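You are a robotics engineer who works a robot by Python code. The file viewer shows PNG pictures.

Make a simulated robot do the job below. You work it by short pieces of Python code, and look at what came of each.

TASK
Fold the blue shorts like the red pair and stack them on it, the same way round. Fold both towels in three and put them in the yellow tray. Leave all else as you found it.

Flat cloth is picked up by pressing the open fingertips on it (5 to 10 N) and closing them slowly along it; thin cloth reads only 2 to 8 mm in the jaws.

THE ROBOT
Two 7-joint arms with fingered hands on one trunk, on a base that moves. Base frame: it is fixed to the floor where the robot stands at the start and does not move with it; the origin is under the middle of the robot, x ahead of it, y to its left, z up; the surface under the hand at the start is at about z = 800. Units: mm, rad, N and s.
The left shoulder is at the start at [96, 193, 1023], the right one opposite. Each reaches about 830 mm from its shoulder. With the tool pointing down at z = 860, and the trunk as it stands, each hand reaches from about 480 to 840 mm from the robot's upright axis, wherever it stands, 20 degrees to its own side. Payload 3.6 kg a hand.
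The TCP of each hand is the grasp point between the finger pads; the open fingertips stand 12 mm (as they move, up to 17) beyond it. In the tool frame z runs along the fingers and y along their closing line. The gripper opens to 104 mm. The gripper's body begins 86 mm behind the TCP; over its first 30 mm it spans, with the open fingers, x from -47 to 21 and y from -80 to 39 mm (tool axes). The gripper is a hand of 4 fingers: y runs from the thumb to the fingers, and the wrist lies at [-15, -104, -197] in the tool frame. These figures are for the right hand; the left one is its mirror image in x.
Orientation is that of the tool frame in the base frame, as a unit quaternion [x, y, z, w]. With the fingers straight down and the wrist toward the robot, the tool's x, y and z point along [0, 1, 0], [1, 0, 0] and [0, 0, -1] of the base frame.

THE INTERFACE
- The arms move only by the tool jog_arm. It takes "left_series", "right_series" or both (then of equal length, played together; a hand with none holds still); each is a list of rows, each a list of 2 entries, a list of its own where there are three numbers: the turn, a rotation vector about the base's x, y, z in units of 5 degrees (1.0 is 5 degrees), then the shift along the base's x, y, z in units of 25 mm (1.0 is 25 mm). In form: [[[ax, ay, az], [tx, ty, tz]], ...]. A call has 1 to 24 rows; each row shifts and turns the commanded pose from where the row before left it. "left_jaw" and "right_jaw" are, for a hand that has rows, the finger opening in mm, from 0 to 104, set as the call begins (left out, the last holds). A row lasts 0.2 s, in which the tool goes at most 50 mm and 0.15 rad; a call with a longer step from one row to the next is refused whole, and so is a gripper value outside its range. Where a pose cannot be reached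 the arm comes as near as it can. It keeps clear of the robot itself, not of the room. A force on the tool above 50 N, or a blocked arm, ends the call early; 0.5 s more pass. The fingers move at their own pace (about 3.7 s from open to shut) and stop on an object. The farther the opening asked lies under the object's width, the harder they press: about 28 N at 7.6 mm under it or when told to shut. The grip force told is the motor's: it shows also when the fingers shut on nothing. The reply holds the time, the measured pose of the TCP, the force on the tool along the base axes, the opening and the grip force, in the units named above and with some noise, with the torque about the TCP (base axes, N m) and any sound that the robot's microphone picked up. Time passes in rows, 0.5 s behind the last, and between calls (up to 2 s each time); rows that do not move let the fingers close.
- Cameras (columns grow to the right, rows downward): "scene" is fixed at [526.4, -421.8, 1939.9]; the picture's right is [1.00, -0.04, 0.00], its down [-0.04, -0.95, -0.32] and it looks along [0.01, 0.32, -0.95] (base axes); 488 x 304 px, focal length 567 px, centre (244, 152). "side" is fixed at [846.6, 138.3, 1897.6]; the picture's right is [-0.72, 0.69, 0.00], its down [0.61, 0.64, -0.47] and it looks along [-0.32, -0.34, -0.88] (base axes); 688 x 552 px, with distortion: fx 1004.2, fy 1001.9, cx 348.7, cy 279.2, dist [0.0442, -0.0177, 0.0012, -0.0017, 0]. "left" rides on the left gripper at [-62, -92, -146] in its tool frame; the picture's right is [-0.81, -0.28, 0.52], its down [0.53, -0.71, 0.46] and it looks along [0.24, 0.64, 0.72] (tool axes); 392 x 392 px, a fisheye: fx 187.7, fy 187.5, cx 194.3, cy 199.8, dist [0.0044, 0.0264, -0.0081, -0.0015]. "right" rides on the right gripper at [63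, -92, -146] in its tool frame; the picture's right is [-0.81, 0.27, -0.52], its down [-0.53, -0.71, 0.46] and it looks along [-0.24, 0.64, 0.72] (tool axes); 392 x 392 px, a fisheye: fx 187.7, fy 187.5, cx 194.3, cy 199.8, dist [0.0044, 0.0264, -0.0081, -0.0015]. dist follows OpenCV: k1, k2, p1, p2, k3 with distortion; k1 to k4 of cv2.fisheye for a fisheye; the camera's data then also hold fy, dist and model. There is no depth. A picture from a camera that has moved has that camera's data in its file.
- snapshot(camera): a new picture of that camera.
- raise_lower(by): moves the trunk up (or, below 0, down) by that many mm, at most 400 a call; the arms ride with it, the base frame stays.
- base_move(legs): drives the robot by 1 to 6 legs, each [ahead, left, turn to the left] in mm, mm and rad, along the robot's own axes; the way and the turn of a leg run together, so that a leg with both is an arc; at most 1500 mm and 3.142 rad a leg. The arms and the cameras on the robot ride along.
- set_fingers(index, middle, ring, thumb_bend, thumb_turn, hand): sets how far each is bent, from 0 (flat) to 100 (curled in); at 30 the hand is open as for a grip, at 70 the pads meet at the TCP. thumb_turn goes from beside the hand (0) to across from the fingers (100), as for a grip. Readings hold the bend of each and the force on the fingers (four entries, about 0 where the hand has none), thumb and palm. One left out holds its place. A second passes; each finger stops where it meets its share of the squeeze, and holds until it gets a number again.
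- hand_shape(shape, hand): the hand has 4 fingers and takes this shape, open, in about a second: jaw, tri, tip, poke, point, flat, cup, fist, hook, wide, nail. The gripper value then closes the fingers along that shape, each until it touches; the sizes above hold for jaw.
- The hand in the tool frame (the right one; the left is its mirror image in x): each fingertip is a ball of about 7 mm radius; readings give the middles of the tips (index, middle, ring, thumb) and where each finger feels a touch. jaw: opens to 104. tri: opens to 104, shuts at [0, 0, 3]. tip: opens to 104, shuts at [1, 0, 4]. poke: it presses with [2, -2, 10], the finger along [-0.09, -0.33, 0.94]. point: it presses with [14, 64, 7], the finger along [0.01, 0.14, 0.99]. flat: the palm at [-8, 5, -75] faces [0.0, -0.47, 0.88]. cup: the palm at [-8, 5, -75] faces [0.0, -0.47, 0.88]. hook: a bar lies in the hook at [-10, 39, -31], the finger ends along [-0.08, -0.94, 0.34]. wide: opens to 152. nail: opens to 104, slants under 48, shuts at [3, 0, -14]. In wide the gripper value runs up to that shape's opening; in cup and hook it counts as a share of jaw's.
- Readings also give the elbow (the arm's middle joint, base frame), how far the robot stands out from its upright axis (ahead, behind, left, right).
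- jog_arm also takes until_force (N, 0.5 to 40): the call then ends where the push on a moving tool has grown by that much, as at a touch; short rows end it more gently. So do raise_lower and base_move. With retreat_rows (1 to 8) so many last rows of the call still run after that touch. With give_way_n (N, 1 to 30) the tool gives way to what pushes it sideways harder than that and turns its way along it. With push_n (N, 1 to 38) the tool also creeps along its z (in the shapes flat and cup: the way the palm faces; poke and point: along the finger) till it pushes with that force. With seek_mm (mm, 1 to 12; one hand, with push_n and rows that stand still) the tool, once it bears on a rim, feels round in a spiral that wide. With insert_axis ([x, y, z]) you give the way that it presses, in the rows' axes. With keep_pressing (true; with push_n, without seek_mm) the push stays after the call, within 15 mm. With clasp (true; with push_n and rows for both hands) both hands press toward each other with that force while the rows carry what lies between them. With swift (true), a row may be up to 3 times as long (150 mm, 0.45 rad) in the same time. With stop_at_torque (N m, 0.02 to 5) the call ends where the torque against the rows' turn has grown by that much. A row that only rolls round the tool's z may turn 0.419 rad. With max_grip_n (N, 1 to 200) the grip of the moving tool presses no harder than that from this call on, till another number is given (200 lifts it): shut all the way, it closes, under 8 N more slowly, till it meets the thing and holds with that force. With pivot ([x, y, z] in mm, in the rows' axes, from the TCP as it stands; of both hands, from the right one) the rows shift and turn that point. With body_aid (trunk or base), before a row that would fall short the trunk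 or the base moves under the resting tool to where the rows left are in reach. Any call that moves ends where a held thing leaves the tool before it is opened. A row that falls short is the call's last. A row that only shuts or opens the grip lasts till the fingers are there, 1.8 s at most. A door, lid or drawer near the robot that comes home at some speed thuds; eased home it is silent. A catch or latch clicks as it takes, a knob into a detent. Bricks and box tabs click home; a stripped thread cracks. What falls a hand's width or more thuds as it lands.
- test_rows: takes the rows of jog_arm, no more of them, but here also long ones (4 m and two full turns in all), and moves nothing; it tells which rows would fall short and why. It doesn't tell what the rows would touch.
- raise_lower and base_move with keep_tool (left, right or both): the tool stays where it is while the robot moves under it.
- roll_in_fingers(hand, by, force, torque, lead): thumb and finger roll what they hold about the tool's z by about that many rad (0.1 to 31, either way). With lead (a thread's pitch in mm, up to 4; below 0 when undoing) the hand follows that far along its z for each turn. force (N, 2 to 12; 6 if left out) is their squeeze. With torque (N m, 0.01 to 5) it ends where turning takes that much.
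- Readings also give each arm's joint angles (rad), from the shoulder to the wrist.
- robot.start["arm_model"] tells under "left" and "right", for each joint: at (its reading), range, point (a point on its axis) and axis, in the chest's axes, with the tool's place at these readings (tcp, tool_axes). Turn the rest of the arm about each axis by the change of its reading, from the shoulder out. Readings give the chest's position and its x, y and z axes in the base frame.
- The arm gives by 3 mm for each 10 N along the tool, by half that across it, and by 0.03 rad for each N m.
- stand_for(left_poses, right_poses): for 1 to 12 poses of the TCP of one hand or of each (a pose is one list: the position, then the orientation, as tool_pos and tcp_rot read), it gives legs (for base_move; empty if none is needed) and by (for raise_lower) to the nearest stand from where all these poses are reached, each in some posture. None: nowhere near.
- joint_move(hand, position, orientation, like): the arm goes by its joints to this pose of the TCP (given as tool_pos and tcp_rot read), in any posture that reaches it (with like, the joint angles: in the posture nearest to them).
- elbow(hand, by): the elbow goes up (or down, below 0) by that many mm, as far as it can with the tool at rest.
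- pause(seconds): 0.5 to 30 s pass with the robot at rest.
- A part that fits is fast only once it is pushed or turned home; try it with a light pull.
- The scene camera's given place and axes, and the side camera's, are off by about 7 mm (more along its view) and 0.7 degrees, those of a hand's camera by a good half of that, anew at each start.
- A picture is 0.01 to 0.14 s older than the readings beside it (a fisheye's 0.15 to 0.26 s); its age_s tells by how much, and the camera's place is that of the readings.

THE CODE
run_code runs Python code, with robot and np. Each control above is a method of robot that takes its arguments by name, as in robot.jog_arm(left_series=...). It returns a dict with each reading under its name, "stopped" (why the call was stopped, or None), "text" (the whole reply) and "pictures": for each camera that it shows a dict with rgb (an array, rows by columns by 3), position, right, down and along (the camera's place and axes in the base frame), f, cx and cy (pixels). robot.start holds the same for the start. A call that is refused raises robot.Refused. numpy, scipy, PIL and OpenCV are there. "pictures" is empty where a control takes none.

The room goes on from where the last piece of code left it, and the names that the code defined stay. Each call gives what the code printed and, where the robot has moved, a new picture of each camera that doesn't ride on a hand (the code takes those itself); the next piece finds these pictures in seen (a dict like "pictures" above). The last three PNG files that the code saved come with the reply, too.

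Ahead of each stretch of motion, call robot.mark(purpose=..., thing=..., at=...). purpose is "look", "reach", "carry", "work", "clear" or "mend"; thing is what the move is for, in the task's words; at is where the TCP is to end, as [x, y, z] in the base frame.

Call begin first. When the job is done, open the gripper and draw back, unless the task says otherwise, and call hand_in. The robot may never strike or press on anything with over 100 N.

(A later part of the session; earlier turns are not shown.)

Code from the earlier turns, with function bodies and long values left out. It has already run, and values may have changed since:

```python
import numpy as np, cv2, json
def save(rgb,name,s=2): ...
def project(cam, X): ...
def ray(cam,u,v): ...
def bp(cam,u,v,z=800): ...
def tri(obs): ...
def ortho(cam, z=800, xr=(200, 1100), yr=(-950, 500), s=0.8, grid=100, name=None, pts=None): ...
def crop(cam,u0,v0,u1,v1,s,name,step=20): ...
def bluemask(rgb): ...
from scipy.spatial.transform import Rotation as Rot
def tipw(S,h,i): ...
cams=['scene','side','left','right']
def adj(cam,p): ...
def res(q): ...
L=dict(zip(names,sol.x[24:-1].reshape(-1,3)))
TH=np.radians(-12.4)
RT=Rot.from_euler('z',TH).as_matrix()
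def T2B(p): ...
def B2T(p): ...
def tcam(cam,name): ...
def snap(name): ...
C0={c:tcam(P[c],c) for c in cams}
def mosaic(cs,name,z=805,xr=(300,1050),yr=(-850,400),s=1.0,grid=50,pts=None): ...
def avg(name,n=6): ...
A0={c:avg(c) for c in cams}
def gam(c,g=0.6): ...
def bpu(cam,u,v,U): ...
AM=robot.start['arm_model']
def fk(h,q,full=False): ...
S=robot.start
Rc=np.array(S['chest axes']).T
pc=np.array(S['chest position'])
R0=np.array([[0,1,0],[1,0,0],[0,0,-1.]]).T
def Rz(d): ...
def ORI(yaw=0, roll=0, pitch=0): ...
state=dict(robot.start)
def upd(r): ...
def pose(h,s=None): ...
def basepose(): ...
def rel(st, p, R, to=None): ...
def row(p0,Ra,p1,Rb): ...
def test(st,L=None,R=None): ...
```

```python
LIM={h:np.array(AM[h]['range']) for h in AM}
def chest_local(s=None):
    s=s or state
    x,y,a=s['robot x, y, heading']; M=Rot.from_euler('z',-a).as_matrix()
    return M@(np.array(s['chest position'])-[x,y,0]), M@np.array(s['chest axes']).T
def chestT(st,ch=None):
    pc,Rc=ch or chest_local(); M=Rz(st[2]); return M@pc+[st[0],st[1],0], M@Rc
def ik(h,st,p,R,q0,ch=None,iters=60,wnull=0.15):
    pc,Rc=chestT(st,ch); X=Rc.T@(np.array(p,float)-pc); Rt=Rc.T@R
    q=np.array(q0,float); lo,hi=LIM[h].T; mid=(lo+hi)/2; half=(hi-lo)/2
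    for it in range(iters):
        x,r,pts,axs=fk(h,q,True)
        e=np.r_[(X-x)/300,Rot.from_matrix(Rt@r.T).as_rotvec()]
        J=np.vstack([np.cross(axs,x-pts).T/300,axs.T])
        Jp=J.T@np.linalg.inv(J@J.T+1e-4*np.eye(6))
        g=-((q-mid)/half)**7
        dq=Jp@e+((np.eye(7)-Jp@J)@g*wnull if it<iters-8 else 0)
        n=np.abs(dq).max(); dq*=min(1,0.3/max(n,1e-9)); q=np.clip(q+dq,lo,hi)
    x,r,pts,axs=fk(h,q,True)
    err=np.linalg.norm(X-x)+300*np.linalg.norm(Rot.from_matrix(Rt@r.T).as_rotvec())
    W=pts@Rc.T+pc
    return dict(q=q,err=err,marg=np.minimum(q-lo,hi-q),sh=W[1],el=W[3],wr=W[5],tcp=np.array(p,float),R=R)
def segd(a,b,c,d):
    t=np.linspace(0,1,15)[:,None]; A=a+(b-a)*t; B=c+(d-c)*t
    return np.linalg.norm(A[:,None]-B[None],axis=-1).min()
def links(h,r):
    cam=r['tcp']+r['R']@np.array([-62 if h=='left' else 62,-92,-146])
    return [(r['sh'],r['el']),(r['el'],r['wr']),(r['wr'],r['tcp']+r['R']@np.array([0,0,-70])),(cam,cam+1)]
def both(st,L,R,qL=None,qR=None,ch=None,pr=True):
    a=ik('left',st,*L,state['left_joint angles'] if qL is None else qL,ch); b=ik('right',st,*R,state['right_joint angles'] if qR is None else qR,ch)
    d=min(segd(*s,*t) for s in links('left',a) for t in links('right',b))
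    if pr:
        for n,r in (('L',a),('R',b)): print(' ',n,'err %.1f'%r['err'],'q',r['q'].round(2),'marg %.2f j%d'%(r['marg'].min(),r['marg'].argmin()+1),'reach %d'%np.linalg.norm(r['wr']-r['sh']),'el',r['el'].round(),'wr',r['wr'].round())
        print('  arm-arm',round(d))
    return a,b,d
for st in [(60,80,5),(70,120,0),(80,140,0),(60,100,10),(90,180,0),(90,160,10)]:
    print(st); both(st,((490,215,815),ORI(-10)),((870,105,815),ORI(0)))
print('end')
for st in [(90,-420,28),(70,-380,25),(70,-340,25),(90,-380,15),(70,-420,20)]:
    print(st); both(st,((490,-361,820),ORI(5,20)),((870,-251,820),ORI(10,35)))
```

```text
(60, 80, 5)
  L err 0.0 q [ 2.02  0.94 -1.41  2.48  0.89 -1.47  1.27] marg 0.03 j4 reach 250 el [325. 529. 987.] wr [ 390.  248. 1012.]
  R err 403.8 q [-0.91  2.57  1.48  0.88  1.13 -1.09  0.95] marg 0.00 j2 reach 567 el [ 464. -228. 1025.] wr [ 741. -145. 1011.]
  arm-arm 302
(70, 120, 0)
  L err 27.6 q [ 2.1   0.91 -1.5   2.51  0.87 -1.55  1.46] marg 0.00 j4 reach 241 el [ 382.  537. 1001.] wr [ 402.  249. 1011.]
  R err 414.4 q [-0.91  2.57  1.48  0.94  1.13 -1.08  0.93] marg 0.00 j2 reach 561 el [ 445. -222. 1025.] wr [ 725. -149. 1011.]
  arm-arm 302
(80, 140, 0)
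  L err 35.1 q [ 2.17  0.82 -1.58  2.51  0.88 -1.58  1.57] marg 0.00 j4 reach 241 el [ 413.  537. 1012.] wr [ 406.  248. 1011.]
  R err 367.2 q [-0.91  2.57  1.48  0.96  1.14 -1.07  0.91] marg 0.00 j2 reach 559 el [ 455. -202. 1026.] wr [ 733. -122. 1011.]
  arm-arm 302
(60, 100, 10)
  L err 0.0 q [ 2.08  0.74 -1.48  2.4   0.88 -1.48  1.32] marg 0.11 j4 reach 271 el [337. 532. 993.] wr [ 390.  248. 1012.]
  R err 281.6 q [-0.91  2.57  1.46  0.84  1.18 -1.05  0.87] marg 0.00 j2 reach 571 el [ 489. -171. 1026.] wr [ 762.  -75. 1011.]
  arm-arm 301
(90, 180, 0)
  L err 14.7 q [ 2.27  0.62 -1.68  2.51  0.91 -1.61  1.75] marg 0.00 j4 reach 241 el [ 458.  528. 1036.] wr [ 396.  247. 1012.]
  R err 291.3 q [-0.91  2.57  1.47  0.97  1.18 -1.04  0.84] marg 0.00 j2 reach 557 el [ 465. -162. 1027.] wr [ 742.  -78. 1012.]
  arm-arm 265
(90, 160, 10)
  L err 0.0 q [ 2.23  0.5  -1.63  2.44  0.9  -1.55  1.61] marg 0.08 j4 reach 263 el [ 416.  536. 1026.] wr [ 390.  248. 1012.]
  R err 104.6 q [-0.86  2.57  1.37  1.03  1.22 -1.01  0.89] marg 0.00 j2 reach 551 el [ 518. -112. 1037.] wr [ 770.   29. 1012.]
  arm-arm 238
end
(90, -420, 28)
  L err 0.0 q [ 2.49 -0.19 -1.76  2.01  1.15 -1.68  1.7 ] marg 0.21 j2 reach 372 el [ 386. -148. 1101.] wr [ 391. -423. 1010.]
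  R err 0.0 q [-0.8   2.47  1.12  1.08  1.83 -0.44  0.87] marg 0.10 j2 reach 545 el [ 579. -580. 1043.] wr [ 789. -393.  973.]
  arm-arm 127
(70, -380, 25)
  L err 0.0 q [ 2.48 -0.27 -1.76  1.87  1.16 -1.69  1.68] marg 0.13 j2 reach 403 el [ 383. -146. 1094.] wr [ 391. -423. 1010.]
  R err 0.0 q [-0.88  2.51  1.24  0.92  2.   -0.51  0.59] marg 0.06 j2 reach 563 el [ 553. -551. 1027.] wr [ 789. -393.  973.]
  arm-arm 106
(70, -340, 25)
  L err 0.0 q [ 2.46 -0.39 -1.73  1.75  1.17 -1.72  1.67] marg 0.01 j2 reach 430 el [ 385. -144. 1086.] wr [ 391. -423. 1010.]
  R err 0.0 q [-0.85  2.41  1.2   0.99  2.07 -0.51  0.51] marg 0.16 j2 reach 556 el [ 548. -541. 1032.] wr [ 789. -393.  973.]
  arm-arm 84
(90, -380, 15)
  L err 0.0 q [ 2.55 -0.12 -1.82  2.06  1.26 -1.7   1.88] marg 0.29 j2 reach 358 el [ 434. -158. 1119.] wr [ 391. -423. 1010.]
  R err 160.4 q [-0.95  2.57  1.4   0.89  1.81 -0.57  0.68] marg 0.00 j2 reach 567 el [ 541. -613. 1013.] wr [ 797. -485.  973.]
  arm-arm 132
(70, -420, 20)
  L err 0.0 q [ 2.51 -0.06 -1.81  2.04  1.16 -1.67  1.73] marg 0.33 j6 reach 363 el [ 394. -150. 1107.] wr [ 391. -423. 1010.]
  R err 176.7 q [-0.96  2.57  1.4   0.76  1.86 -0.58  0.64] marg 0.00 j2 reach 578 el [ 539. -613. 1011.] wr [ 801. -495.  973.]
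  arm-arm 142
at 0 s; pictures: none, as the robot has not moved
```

```python
QN=np.array([2.187,0.621,-1.18,1.9,1.056,-1.703,1.138])
print(fk('right',QN)[0].round(),fk('right',QN)[1].round(2),fk('left',QN)[0].round(),fk('left',QN)[1].round(2))
for st in [(60,100,10),(70,130,10),(70,160,10),(70,160,15),(70,200,5)]:
    print(st); both(st,((490,215,815),ORI(-5)),((870,105,815),ORI(0)),qR=QN)
print('end')
for st in [(90,-420,28),(70,-380,25),(90,-380,15),(70,-420,20)]:
    print(st); both(st,((490,-361,820),ORI(5,15)),((870,-251,820),ORI(10,35)),qR=QN)
print('other assignment')
for st in [(90,254,-28),(90,300,-25),(100,300,-20)]:
    print(st); both(st,((870,98,815),ORI(-10)),((490,222,815),ORI(5)),qR=QN)
for st in [(90,-250,-10),(80,-260,-15)]:
    print(st); both(st,((870,-244,820),ORI(0,30)),((490,-368,820),ORI(0,40)),qR=QN)
```

```text
[453. -87. 213.] [[ 0.   0.8  0.6]
 [ 1.  -0.  -0. ]
 [ 0.   0.6 -0.8]] [453.  87. 213.] [[-0.   0.8  0.6]
 [ 1.   0.   0. ]
 [-0.   0.6 -0.8]]
(60, 100, 10)
  L err 0.0 q [ 2.13  0.71 -1.54  2.4   0.88 -1.52  1.44] marg 0.11 j4 reach 271 el [ 345.  525. 1004.] wr [ 387.  239. 1012.]
  R err 0.0 q [ 2.13  0.09 -1.24  0.43  0.91 -1.06  0.57] marg 0.39 j4 reach 598 el [ 498.  -21. 1006.] wr [ 766.   90. 1012.]
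  arm-arm 204
(70, 130, 10)
  L err 0.0 q [ 2.2   0.59 -1.61  2.41  0.89 -1.55  1.57] marg 0.11 j4 reach 270 el [ 379.  528. 1019.] wr [ 387.  239. 1012.]
  R err 0.0 q [ 2.08  0.27 -1.24  0.73  0.89 -1.14  0.66] marg 0.67 j2 reach 581 el [512. -49. 992.] wr [ 766.   90. 1012.]
  arm-arm 213
(70, 160, 10)
  L err 0.0 q [ 2.25  0.47 -1.65  2.36  0.91 -1.56  1.66] marg 0.15 j4 reach 282 el [ 401.  528. 1031.] wr [ 387.  239. 1012.]
  R err 0.0 q [ 2.07  0.35 -1.23  0.8   0.9  -1.15  0.65] marg 0.76 j2 reach 575 el [511. -45. 989.] wr [ 766.   90. 1012.]
  arm-arm 199
(70, 160, 15)
  L err 0.0 q [ 2.24  0.37 -1.63  2.29  0.91 -1.53  1.61] marg 0.22 j4 reach 300 el [ 385.  528. 1029.] wr [ 387.  239. 1012.]
  R err 0.0 q [ 2.04  0.53 -1.23  0.97  0.9  -1.19  0.71] marg 0.82 j6 reach 558 el [521. -62. 984.] wr [ 766.   90. 1012.]
  arm-arm 200
(70, 200, 5)
  L err 0.0 q [ 2.31  0.42 -1.69  2.36  0.94 -1.59  1.8 ] marg 0.16 j4 reach 284 el [ 438.  522. 1047.] wr [ 387.  239. 1012.]
  R err 0.0 q [ 2.09  0.26 -1.22  0.67  0.94 -1.09  0.52] marg 0.63 j4 reach 586 el [495. -13. 994.] wr [ 766.   90. 1012.]
  arm-arm 170
end
(90, -420, 28)
  L err 0.0 q [ 2.46 -0.13 -1.74  2.05  1.11 -1.64  1.72] marg 0.27 j2 reach 361 el [ 383. -128. 1094.] wr [ 389. -406. 1014.]
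  R err 0.0 q [ 1.85  0.65 -1.01  1.08  1.19 -0.85  0.83] marg 1.04 j4 reach 545 el [ 570. -579.  944.] wr [ 789. -393.  973.]
  arm-arm 105
(70, -380, 25)
  L err 0.0 q [ 2.45 -0.21 -1.74  1.92  1.13 -1.65  1.71] marg 0.20 j2 reach 392 el [ 383. -127. 1089.] wr [ 389. -406. 1014.]
  R err 0.0 q [ 1.88  0.6  -0.99  0.92  1.29 -0.86  0.63] marg 0.89 j4 reach 563 el [ 544. -546.  949.] wr [ 789. -393.  973.]
  arm-arm 76
(90, -380, 15)
  L err 0.0 q [ 2.53 -0.05 -1.8   2.12  1.21 -1.68  1.91] marg 0.33 j6 reach 345 el [ 434. -138. 1112.] wr [ 389. -406. 1014.]
  R err 0.0 q [ 1.93  0.32 -1.01  0.79  1.25 -0.86  0.59] marg 0.72 j2 reach 576 el [ 541. -540.  952.] wr [ 789. -393.  973.]
  arm-arm 84
(70, -420, 20)
  L err 0.0 q [ 2.48  0.01 -1.78  2.09  1.12 -1.64  1.75] marg 0.36 j6 reach 352 el [ 391. -130. 1098.] wr [ 389. -406. 1014.]
  R err 0.0 q [ 1.97  0.29 -0.99  0.61  1.27 -0.83  0.52] marg 0.58 j4 reach 589 el [ 534. -529.  964.] wr [ 789. -393.  973.]
  arm-arm 89
other assignment
(90, 254, -28)
  L err 0.0 q [ 2.05  0.47 -1.25  0.95  0.86 -1.22  0.81] marg 0.79 j6 reach 560 el [575. 344. 986.] wr [ 770.  131. 1012.]
  R err 0.0 q [ 2.24  0.02 -1.63  2.12  0.92 -1.5   1.58] marg 0.39 j4 reach 343 el [ 371.  -91. 1030.] wr [ 387.  198. 1012.]
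  arm-arm 96
(90, 300, -25)
  L err 0.0 q [ 2.11  0.17 -1.25  0.57  0.85 -1.13  0.72] marg 0.54 j4 reach 592 el [ 552.  321. 1000.] wr [ 770.  131. 1012.]
  R err 0.0 q [ 2.21  0.23 -1.61  2.24  0.9  -1.49  1.52] marg 0.27 j4 reach 314 el [ 358.  -90. 1022.] wr [ 387.  198. 1012.]
  arm-arm 108
(100, 300, -20)
  L err 0.0 q [ 2.14 -0.04 -1.26  0.34  0.89 -1.07  0.63] marg 0.31 j4 reach 601 el [ 535.  300. 1010.] wr [ 770.  131. 1012.]
  R err 0.0 q [ 2.24  0.33 -1.64  2.35  0.91 -1.53  1.61] marg 0.17 j4 reach 286 el [ 386.  -91. 1030.] wr [ 387.  198. 1012.]
  arm-arm 100
(90, -250, -10)
  L err 0.0 q [ 2.15 -0.08 -1.46  0.36  0.66 -1.29  0.56] marg 0.32 j2 reach 600 el [ 514. -187. 1007.] wr [ 766. -330.  998.]
  R err 0.0 q [ 1.47  1.12 -1.03  2.5   0.87 -0.89  1.46] marg 0.01 j4 reach 245 el [ 230. -748.  927.] wr [ 386. -506.  961.]
  arm-arm 246
(80, -260, -15)
  L err 0.0 q [ 2.14  0.17 -1.46  0.64  0.66 -1.38  0.63] marg 0.57 j2 reach 587 el [ 531. -160. 1003.] wr [ 766. -330.  998.]
  R err 0.0 q [ 1.54  0.92 -1.08  2.41  0.88 -0.97  1.4 ] marg 0.11 j4 reach 270 el [ 230. -743.  902.] wr [ 386. -506.  961.]
  arm-arm 262
at 0 s; pictures: none, as the robot has not moved
```

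```python
from scipy.spatial.transform import Slerp
from scipy.interpolate import PchipInterpolator
def rep(r):
    upd(r)
    s='t %.1f stopped %s base %s'%(r['time'],r['stopped'],basepose().round(1))
    for h in ('left','right'):
        p,R=pose(h); M=R@R0.T; e=Rot.from_matrix(M).as_euler('ZXY',degrees=True)
        s+='\n %s p %s ypr(%.0f,%.0f,%.0f) F %s gap %.1f grip %.1f ff %s el %s q %s'%(h[0],p.round(1),e[0],e[1],-e[2],B2T(state[h+'_wrist_force']).round(1),state[h+'_finger_gap'],state[h+'_finger_force'],state[h+'_finger forces'],B2T(state[h+'_elbow']).round(),np.round(state[h+'_joint angles'],2))
    print(s)
    extra=[l for l in r['text'].split('\n') if not any(l.startswith(k) for k in state if k not in('text','stopped'))]
    if extra: print(' >>',extra)
    return r
def plan(L=None,R=None,n=None,vmax=36.,wmax=0.11,ease=True,tk=None):
    W={h:[pose(h)]+[(np.array(p,float),Rm) for p,Rm in ws] for h,ws in (('left',L),('right',R)) if ws is not None}
    m=len(next(iter(W.values())))
    d=np.array([max(max(np.linalg.norm(w[i+1][0]-w[i][0])/vmax,Rot.from_matrix(w[i+1][1]@w[i][1].T).magnitude()/wmax) for w in W.values()) for i in range(m-1)])+1e-3
    t=np.r_[0,np.cumsum(d)]/d.sum() if tk is None else np.array(tk)
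    n=n or int(max(3,np.ceil(d.sum()*(1.25 if ease else 1))))
    x=np.linspace(0,1,n+1)
    if ease: x=0.5*x+0.5*(3*x**2-2*x**3)
    out={}
    for h,w in W.items():
        ps=PchipInterpolator(t,np.array([a for a,b in w]))(x); Rs=Slerp(t,Rot.from_matrix([b for a,b in w]))(np.clip(x,0,t[-1])).as_matrix()
        out[h+'_series']=[row(ps[i],Rs[i],ps[i+1],Rs[i+1]) for i in range(n)]
    return out
def check(rows):
    n=len(next(iter(rows.values())))
    t=robot.test_rows(**{k:v[:24] for k,v in rows.items()})['text']; 
    ok=t.startswith('every row is in reach'); print('rows',n,'ok' if ok else t); return ok
def run(rows,**kw):
    n=len(next(iter(rows.values())))
    for i in range(0,n,24):
        r=upd(robot.jog_arm(**{k:v[i:i+24] for k,v in rows.items()},**kw))
        if r['stopped']: break
    return rep(r)
def mark(purpose,thing,p): robot.mark(purpose=purpose,thing=thing,at=[float(round(x,1)) for x in T2B(p)])
def leg(st,frm=None):
    b=basepose() if frm is None else np.array(frm,float)
    d=Rz(-b[2])@np.array([st[0]-b[0],st[1]-b[1],0]); a=np.radians(st[2]-b[2])
    # way and turn run together (arc): undo the arc's chord rotation
    if abs(a)>1e-4: d=Rz(-np.degrees(a)/2)@d*(a/2)/np.sin(a/2)
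    return [float(d[0]),float(d[1]),float(a)]
def quat(R): return [float(x) for x in Rot.from_matrix(RT@R).as_quat()]
ST1=(70,150,12.4)
pR,RR=rel(ST1,(800,95,930),ORI(0,0,0))
r=ik('right',basepose(),pR,RR,QN); print(pR,r['q'].round(2),r['err'],r['el'])
q0=np.array(state['right_joint angles']); pc,Rc=chestT(basepose())
for t in np.linspace(0,1,9):
    x,Rt,pts,_=fk('right',q0+(r['q']-q0)*t,True); print((Rc@x+pc).round(),(Rc@pts[3]+pc).round(),(Rc@pts[5]+pc).round())
print('green table', tri([(C0['left'],167.5,125),(C0['right'],136,56)]))
```

```text
[727.35941722 -51.79089997 930.        ] [ 2.25  0.63 -1.28  1.33  1.02 -1.46  0.86] 1.5313051821886702e-13 [ 431.83832812 -266.47448563 1040.99020388]
[ 432. -241.  959.] [  79. -394. 1232.] [ 333. -278. 1156.]
[ 472. -267.  963.] [  98. -439. 1174.] [ 360. -320. 1149.]
[ 514. -283.  953.] [ 132. -467. 1115.] [ 396. -348. 1131.]
[ 558. -281.  933.] [ 181. -475. 1063.] [ 441. -356. 1108.]
[ 602. -259.  911.] [ 238. -463. 1025.] [ 492. -339. 1089.]
[ 645. -219.  895.] [ 299. -434. 1003.] [ 543. -297. 1079.]
[ 681. -167.  891.] [ 356. -389.  999.] [ 586. -234. 1082.]
[ 709. -109.  902.] [ 402. -332. 1013.] [ 614. -155. 1099.]
[727. -52. 930.] [ 432. -266. 1041.] [ 623.  -67. 1127.]
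green table (array([975. , 318.9, 820.7]), array([0.4, 0.4]))
at 0 s; pictures: none, as the robot has not moved
```

```python
mark('reach','blue shorts',(870,105,830))
r=robot.joint_move(hand='right',position=[float(x) for x in T2B(pR)],orientation=quat(RR),like=[float(x) for x in r['q']]); rep(r)
print(leg(ST1))
r=robot.base_move(legs=[leg(ST1)]); rep(r)
print(state['chest position'],state['chest axes'],state['stands out'],state['trunk travel left (down, up)'])
cl=snap('left'); cr=snap('right')
save(cl['rgb'],'a.png',2.5); save(cr['rgb'],'b.png',2.5)
```

```text
t 3.8 stopped None base [-2.7  2.5 12.5]
 l p [538.1 207.3 934.7] ypr(12,0,-0) F [0.2 0.  0. ] gap 103.7 grip 0.1 ff [0.0, 0.1, 0.0, 0.0, 0.0, 0.0] el [ 282.  422. 1027.] q [ 2.19  0.62 -1.18  1.9   1.06 -1.7   1.14]
 r p [726.9 -51.9 929.7] ypr(0,0,-0) F [ 0.  -0.2 -0.3] gap 103.7 grip 0.0 ff [0.1, 0.0, 0.0, 0.0, 0.0, 0.1] el [ 433. -265. 1034.] q [ 2.22  0.62 -1.23  1.33  1.   -1.48  0.84]
[102.74158468642878, 128.41801946337063, -0.000999999999999986]
t 5.8 stopped None base [ 74.6 147.5  12.2]
 l p [612.6 353.5 934.3] ypr(12,-0,-0) F [ 0.3 -0.  -0.1] gap 103.7 grip 0.1 ff [0.0, 0.0, 0.1, 0.0, 0.0, 0.0] el [ 356.  569. 1027.] q [ 2.19  0.62 -1.18  1.9   1.06 -1.7   1.14]
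 r p [800.6  93.5 930. ] ypr(0,0,-0) F [-0.   0.1  0. ] gap 103.7 grip 0.0 ff [0.0, 0.1, 0.0, 0.1, 0.1, 0.0] el [ 505. -119. 1034.] q [ 2.22  0.62 -1.23  1.33  1.   -1.48  0.84]
[183.7, 128.1, 1034.4] [[0.801, -0.0027, -0.5986], [0.0032, 1.0, -0.0002], [0.5986, -0.0017, 0.8011]] [770.0, 290.0, 420.0, 430.0] [-250.0, 286.0]
at 6 s; pictures: scene, side, a.png, b.png
```

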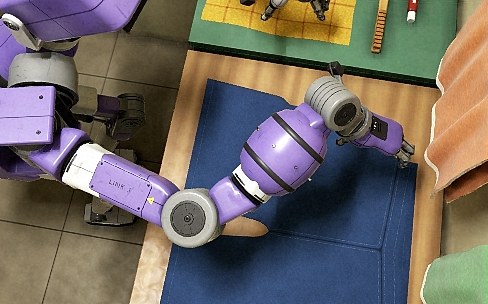

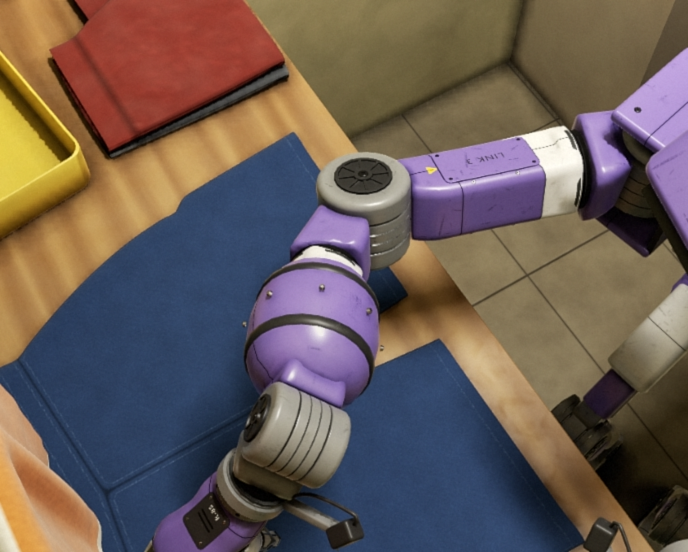

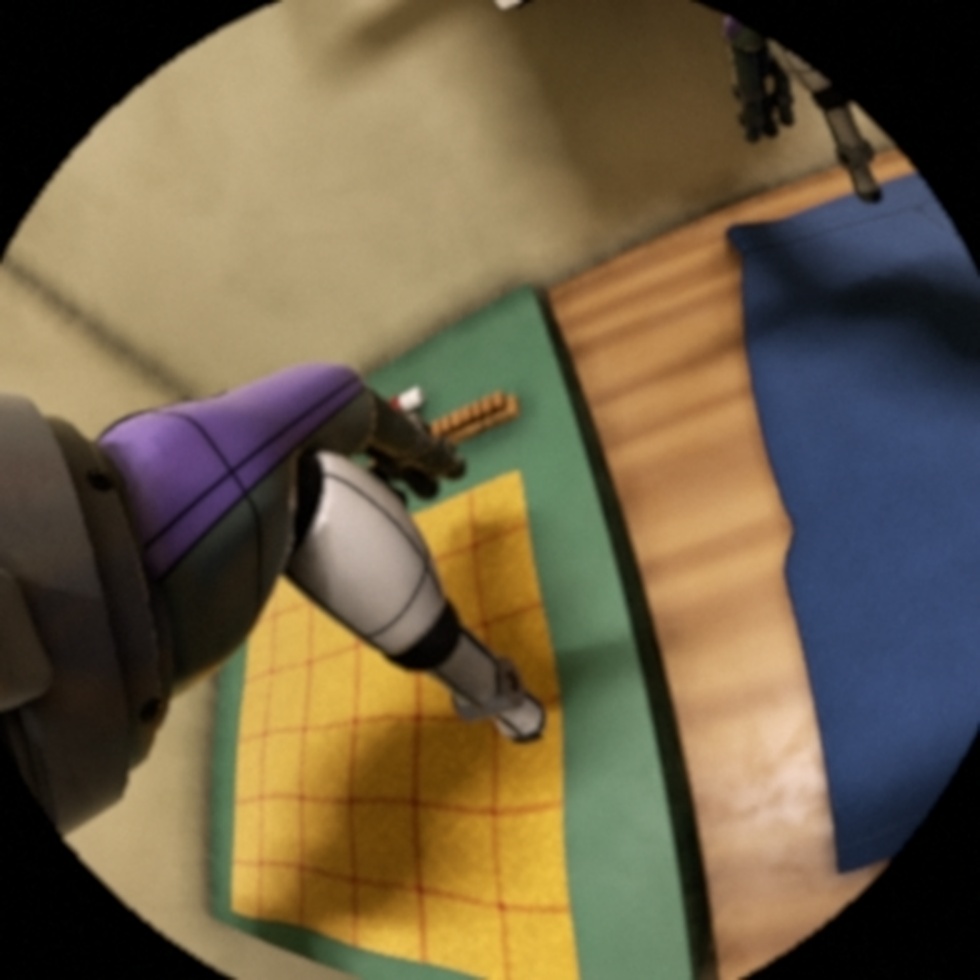

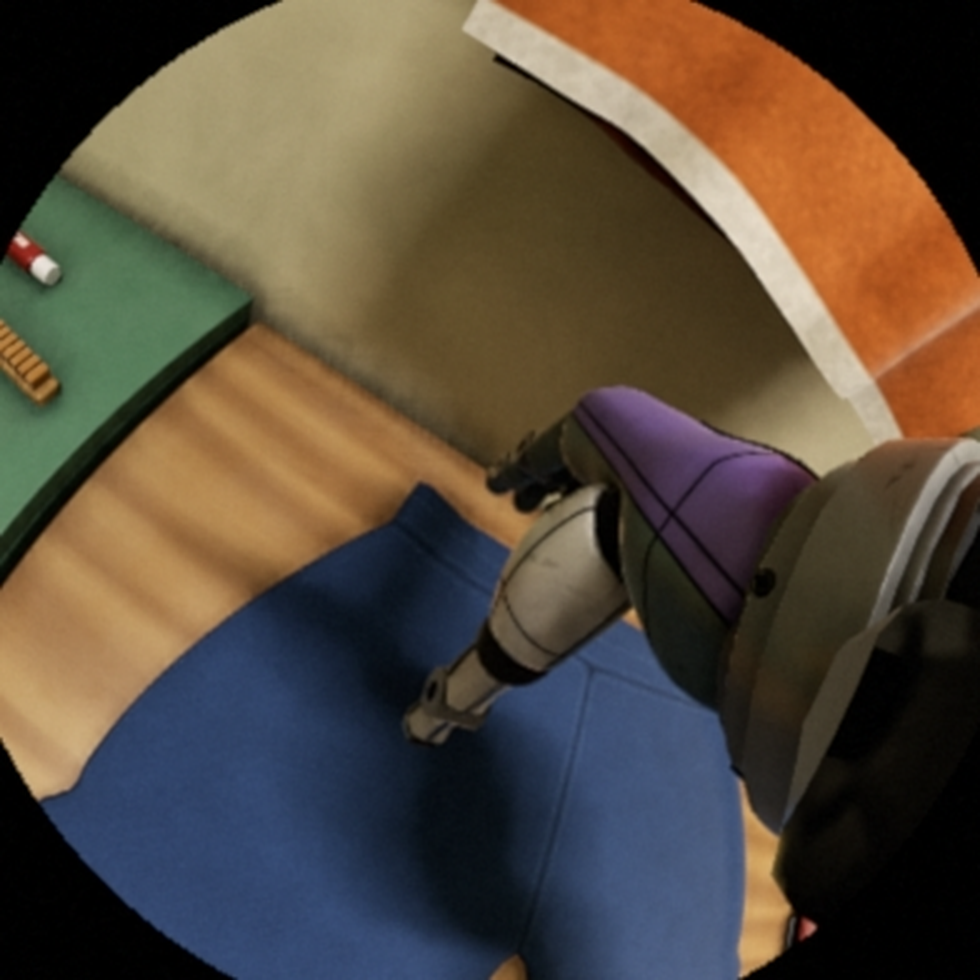

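```python
mosaic([cr],'a.png',z=804,xr=(600,1000),yr=(-200,350),s=2,pts=[B2T(L[k]) for k in 'EFGHI'])
mosaic([cl],'b.png',z=804,xr=(400,1000),yr=(-50,450),s=1.6,pts=[B2T(L[k]) for k in 'AGHI'])
print(tri([(cr,168.5,192.5),(C0['scene'],417.5,163),(cl,291,91)]), tri([(cr,157.5,208),(C0['scene'],398.5,159.7)]), tri([(cr,237,268),(C0['scene'],380.3,248.7),(C0['side'],106.3,492)]))
print(tri([(cl,335.5,348.5),(C0['scene'],207,77.7)]))
print('orange BL',tri([(cr,185,11.5),(C0['left'],133,45),(C0['right'],168,3)]))
```

```text
(array([920.5, 117.8, 818. ]), array([2.2, 0.9, 1.3])) (array([883.4, 121.8, 810.7]), array([2.1, 2.1])) (array([861.1, -72.6, 806.2]), array([0.9, 0.5, 0.5]))
(array([447.8, 242.2, 807.9]), array([0.4, 0.4]))
orange BL (array([ 870.6,  217.1, 1077.6]), array([3. , 1.9, 4.5]))
at 6 s; pictures: a.png, b.png
```

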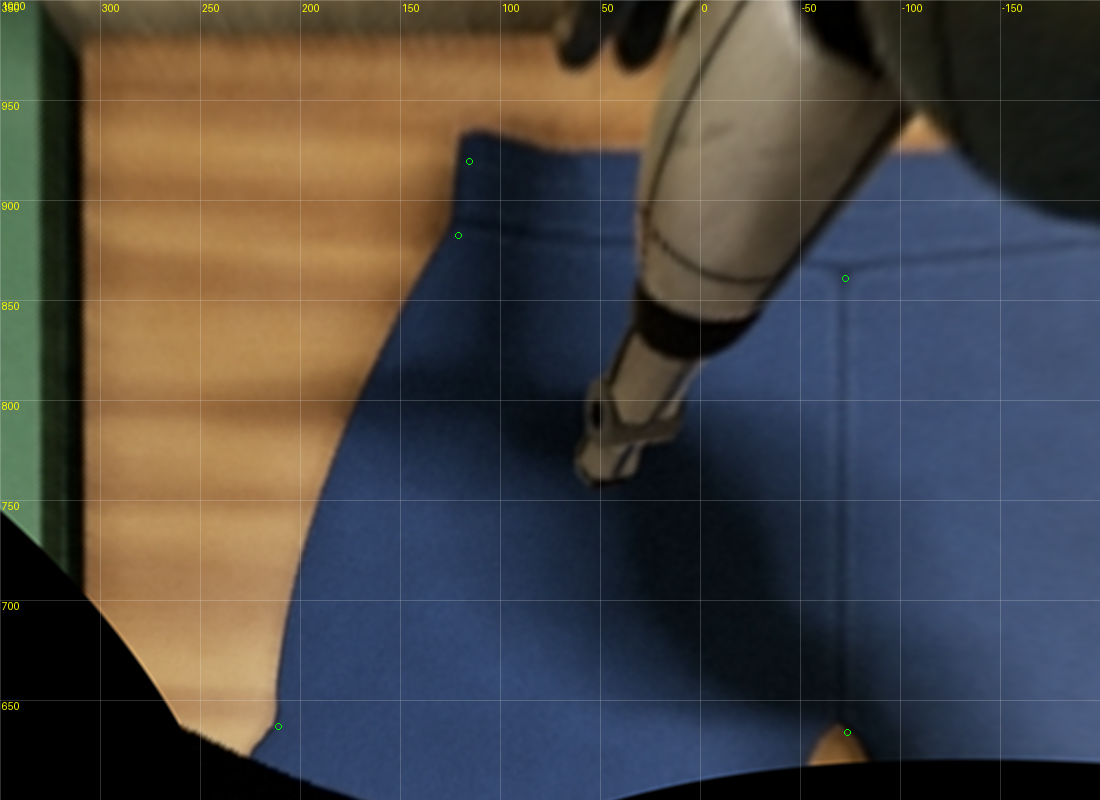

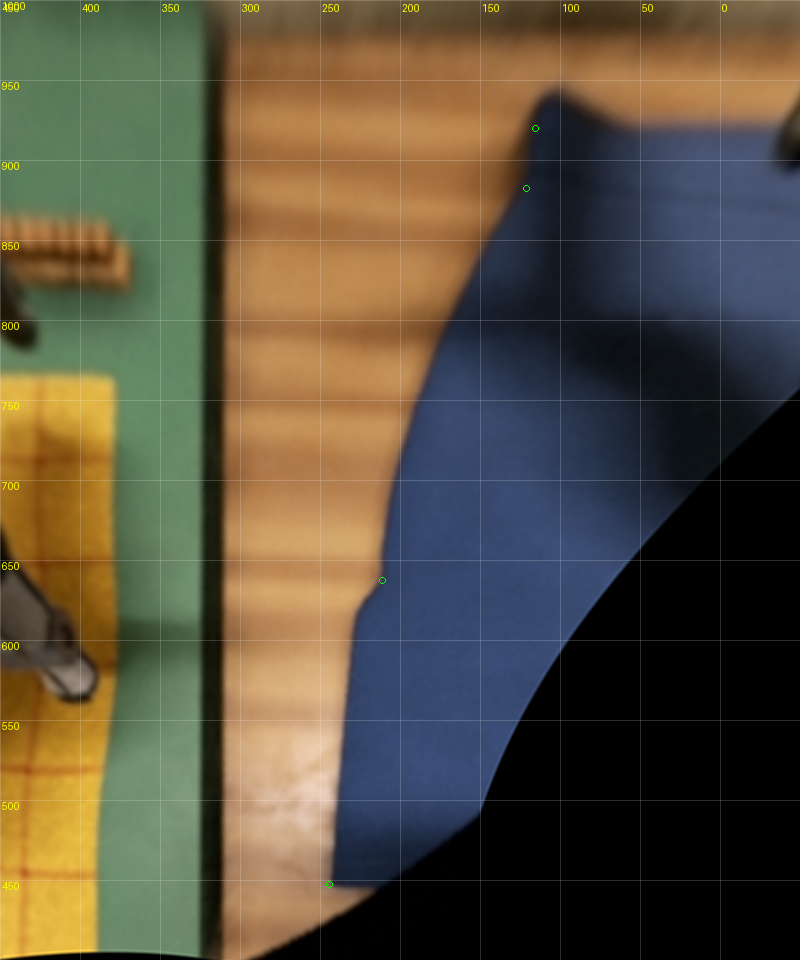

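```python
rows=plan(L=[((520,240,885),ORI(0)),((495,219,832),ORI(-4))],R=[((860,104,875),ORI(0)),((873,106,832),ORI(0))],n=11)
if check(rows):
    mark('reach','blue shorts',(495,219,818))
    run(rows,left_jaw=56,right_jaw=56)
    print(state['left_fingertips'],state['right_fingertips'])
    cl=snap('left'); cr=snap('right')
    save(cl['rgb'],'a.png',2.5); save(cr['rgb'],'b.png',2.5)
```

```text
rows 11 ok
t 8.5 stopped None base [ 74.7 147.8  12.2]
 l p [495.2 219.1 831.8] ypr(-4,0,0) F [0.1 0.1 0. ] gap 55.4 grip 0.0 ff [0.0, 0.0, 0.0, 0.0, 0.0, 0.0] el [385. 524. 969.] q [ 2.    0.45 -1.36  2.34  0.86 -1.75  1.45]
 r p [872.8 106.  831.9] ypr(0,0,-0) F [-0.   0.1  0.1] gap 55.0 grip 0.0 ff [0.0, 0.0, 0.0, 0.0, 0.1, 0.0] el [518. -53. 998.] q [ 2.09  0.4  -1.24  0.85  0.92 -1.18  0.67]
[[-6.6, 34.9, 3.7], [10.8, 34.5, 3.6], [27.8, 34.6, 0.7], [0.2, -35.9, 3.3]] [[6.0, 35.2, 3.5], [-10.5, 34.7, 3.9], [-26.8, 34.6, 0.3], [0.1, -35.8, 3.5]]
at 8 s; pictures: scene, side, a.png, b.png
```

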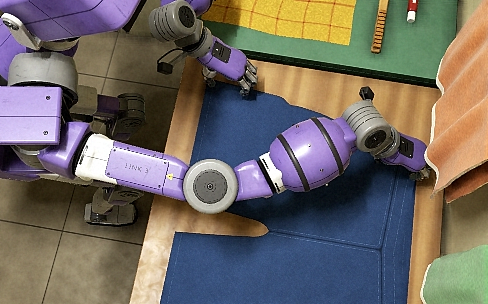

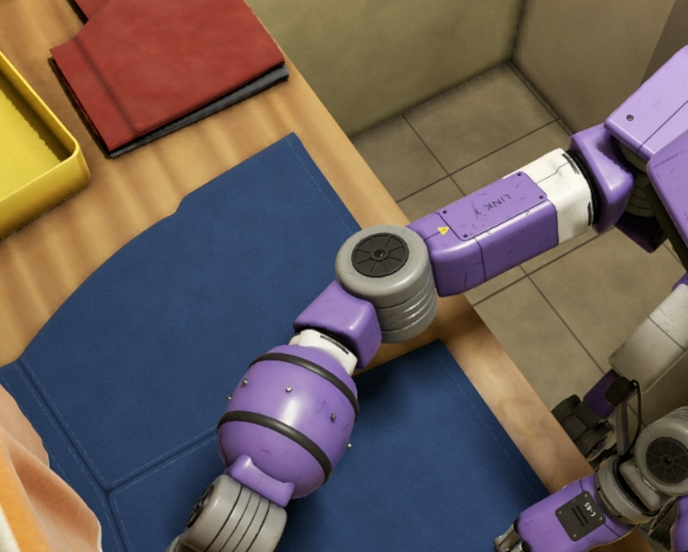

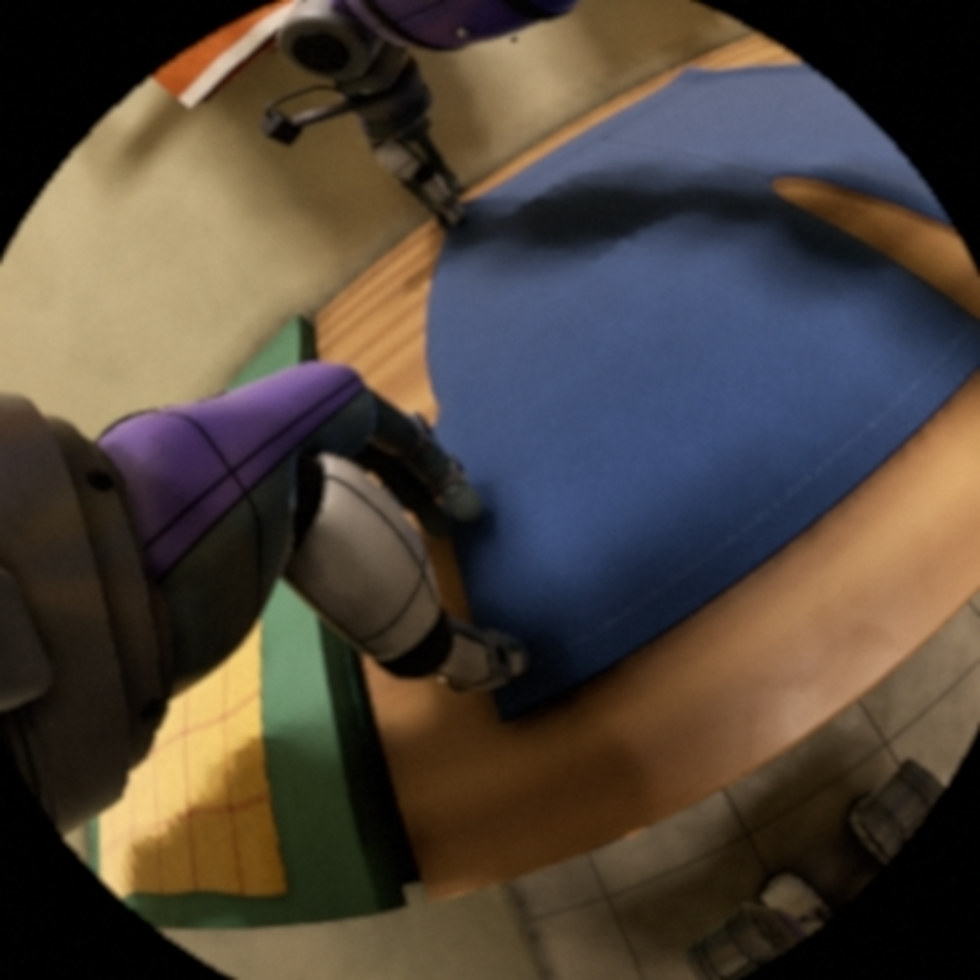

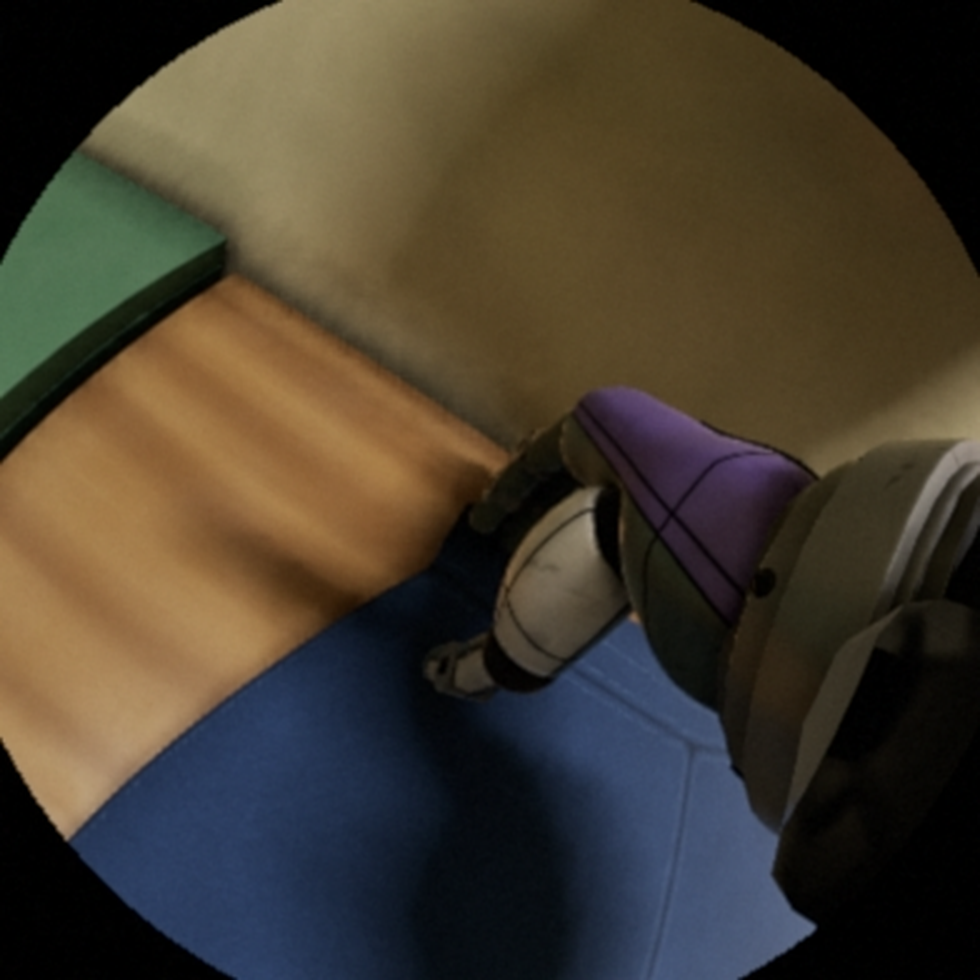

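```python
Z=[[0,0,0],[0,0,0]]
def sh(d): return [[0,0,0],[float(x) for x in T2B(d)/25]]
rs=[sh((0,0,-5)),sh((0,0,-4)),sh((0,0,-2))]+[Z]*5
r=robot.jog_arm(left_series=rs,right_series=rs,push_n=7); rep(r); print(r['text'])
```

```text
t 10.4 stopped None base [ 74.7 147.8  12.2]
 l p [495.  218.9 812.5] ypr(-4,0,0) F [0.1 0.1 7.7] gap 55.9 grip 0.0 ff [0.1, 0.0, 0.0, 0.0, 0.0, 0.1] el [382. 525. 956.] q [ 1.96  0.45 -1.4   2.34  0.79 -1.73  1.45]
 r p [873.5 106.  814.1] ypr(0,0,0) F [-0.4 -0.5  7. ] gap 55.4 grip 0.1 ff [0.0, 0.0, 0.0, 0.0, 0.0, 0.0] el [517. -53. 988.] q [ 2.06  0.4  -1.24  0.85  0.89 -1.15  0.68]
time: 10.4
left_tool_pos: [530.5, 107.5, 812.5]
left_tcp_rot: [0.8, 0.6, 0.002, 0.002]
left_wrist_force: [0.1, 0.1, 7.7]
left_mean force: [0.23, 0.07, 6.51]
left_torque: [0.02, 0.02, 0.01]
left_finger_gap: 55.9
left_finger_force: 0.0
left_shape: jaw
left_bend: [49.0, 49.0, 49.0, 49.0, 100.0]
left_finger forces: [0.1, 0.0, 0.0, 0.0, 0.0, 0.1]
left_fingertips: [[-6.6, 34.9, 3.7], [10.8, 34.5, 3.6], [27.8, 34.6, 0.7], [0.2, -35.9, 3.3]]
left_joint angles: [1.962, 0.454, -1.398, 2.337, 0.789, -1.73, 1.45]
left_elbow: [486.0, 431.0, 956.0]
right_tool_pos: [875.9, -84.0, 814.1]
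right_tcp_rot: [0.779, 0.627, 0.003, 0.003]
right_wrist_force: [-0.5, -0.4, 7.0]
right_mean force: [-0.24, -0.46, 6.49]
right_torque: [-0.09, -0.13, -0.01]
right_finger_gap: 55.4
right_finger_force: 0.1
right_shape: jaw
right_bend: [49.0, 49.0, 49.0, 49.0, 100.0]
right_finger forces: [0.0, 0.0, 0.0, 0.0, 0.0, 0.0]
right_fingertips: [[6.0, 35.2, 3.5], [-10.5, 34.7, 3.9], [-26.8, 34.6, 0.3], [0.1, -35.8, 3.5]]
right_joint angles: [2.059, 0.405, -1.241, 0.848, 0.89, -1.147, 0.684]
right_elbow: [494.0, -163.0, 988.0]
left joints allow a turn about the tool's z of: [4.363, -2.269]
right joints allow a turn about the tool's z of: [0.698, -0.698]
trunk travel left (down, up): [-250.0, 286.0]
robot x, y, heading: [104.7, 128.3, -0.004]
stands out: [840.0, 290.0, 370.0, 360.0]
chest position: [182.6, 128.3, 1035.6]
chest axes: [[0.8023, -0.0027, -0.5969], [0.0032, 1.0, -0.0002], [0.5969, -0.0018, 0.8023]]
at 10 s; pictures: scene, side
```

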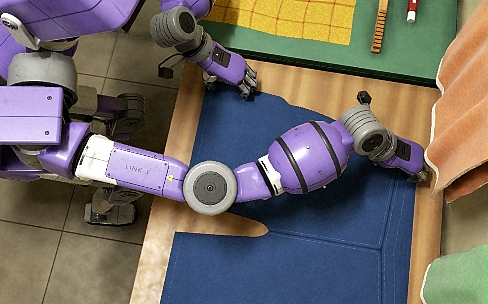

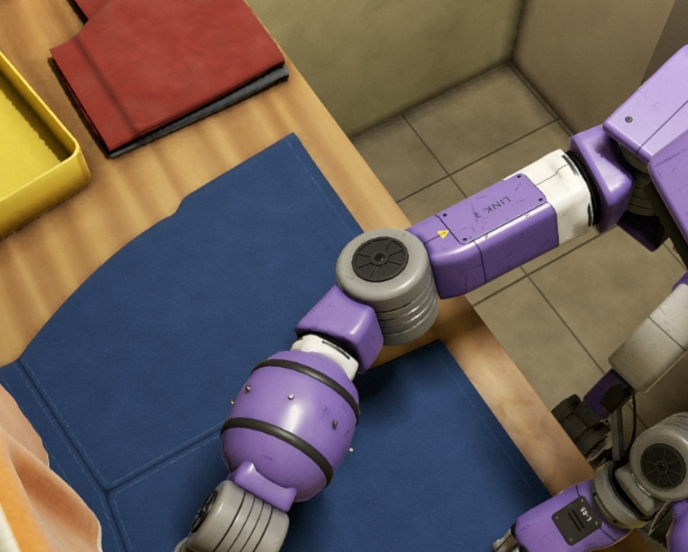

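```python
mark('reach','blue shorts',(520,217,813))
ls=[sh((2.7,-0.2,0))]*9+[Z]*4; rs=[sh((-2.7,0,0))]*9+[Z]*4
r=robot.jog_arm(left_series=ls,right_series=rs,push_n=7,left_jaw=0,right_jaw=0); rep(r)
cl=snap('left'); cr=snap('right')
save(gam(cl)['rgb'],'a.png',2.5); save(gam(cr)['rgb'],'b.png',2.5)
```

```text
t 13.5 stopped None base [ 74.6 147.8  12.2]
 l p [520.  217.3 813.4] ypr(-4,-0,0) F [0.2 1.3 8.2] gap 0.0 grip 28.1 ff [0.0, 0.0, 0.0, 0.0, 0.1, 0.0] el [384. 523. 957.] q [ 1.96  0.44 -1.39  2.25  0.79 -1.68  1.39]
 r p [848.2 107.4 815. ] ypr(0,0,0) F [-1.  -0.3  5.6] gap 0.0 grip 28.4 ff [0.0, 0.0, 0.1, 0.0, 0.0, 0.0] el [513. -80. 981.] q [ 2.03  0.49 -1.24  1.06  0.87 -1.22  0.78]
at 14 s; pictures: scene, side, a.png, b.png
```

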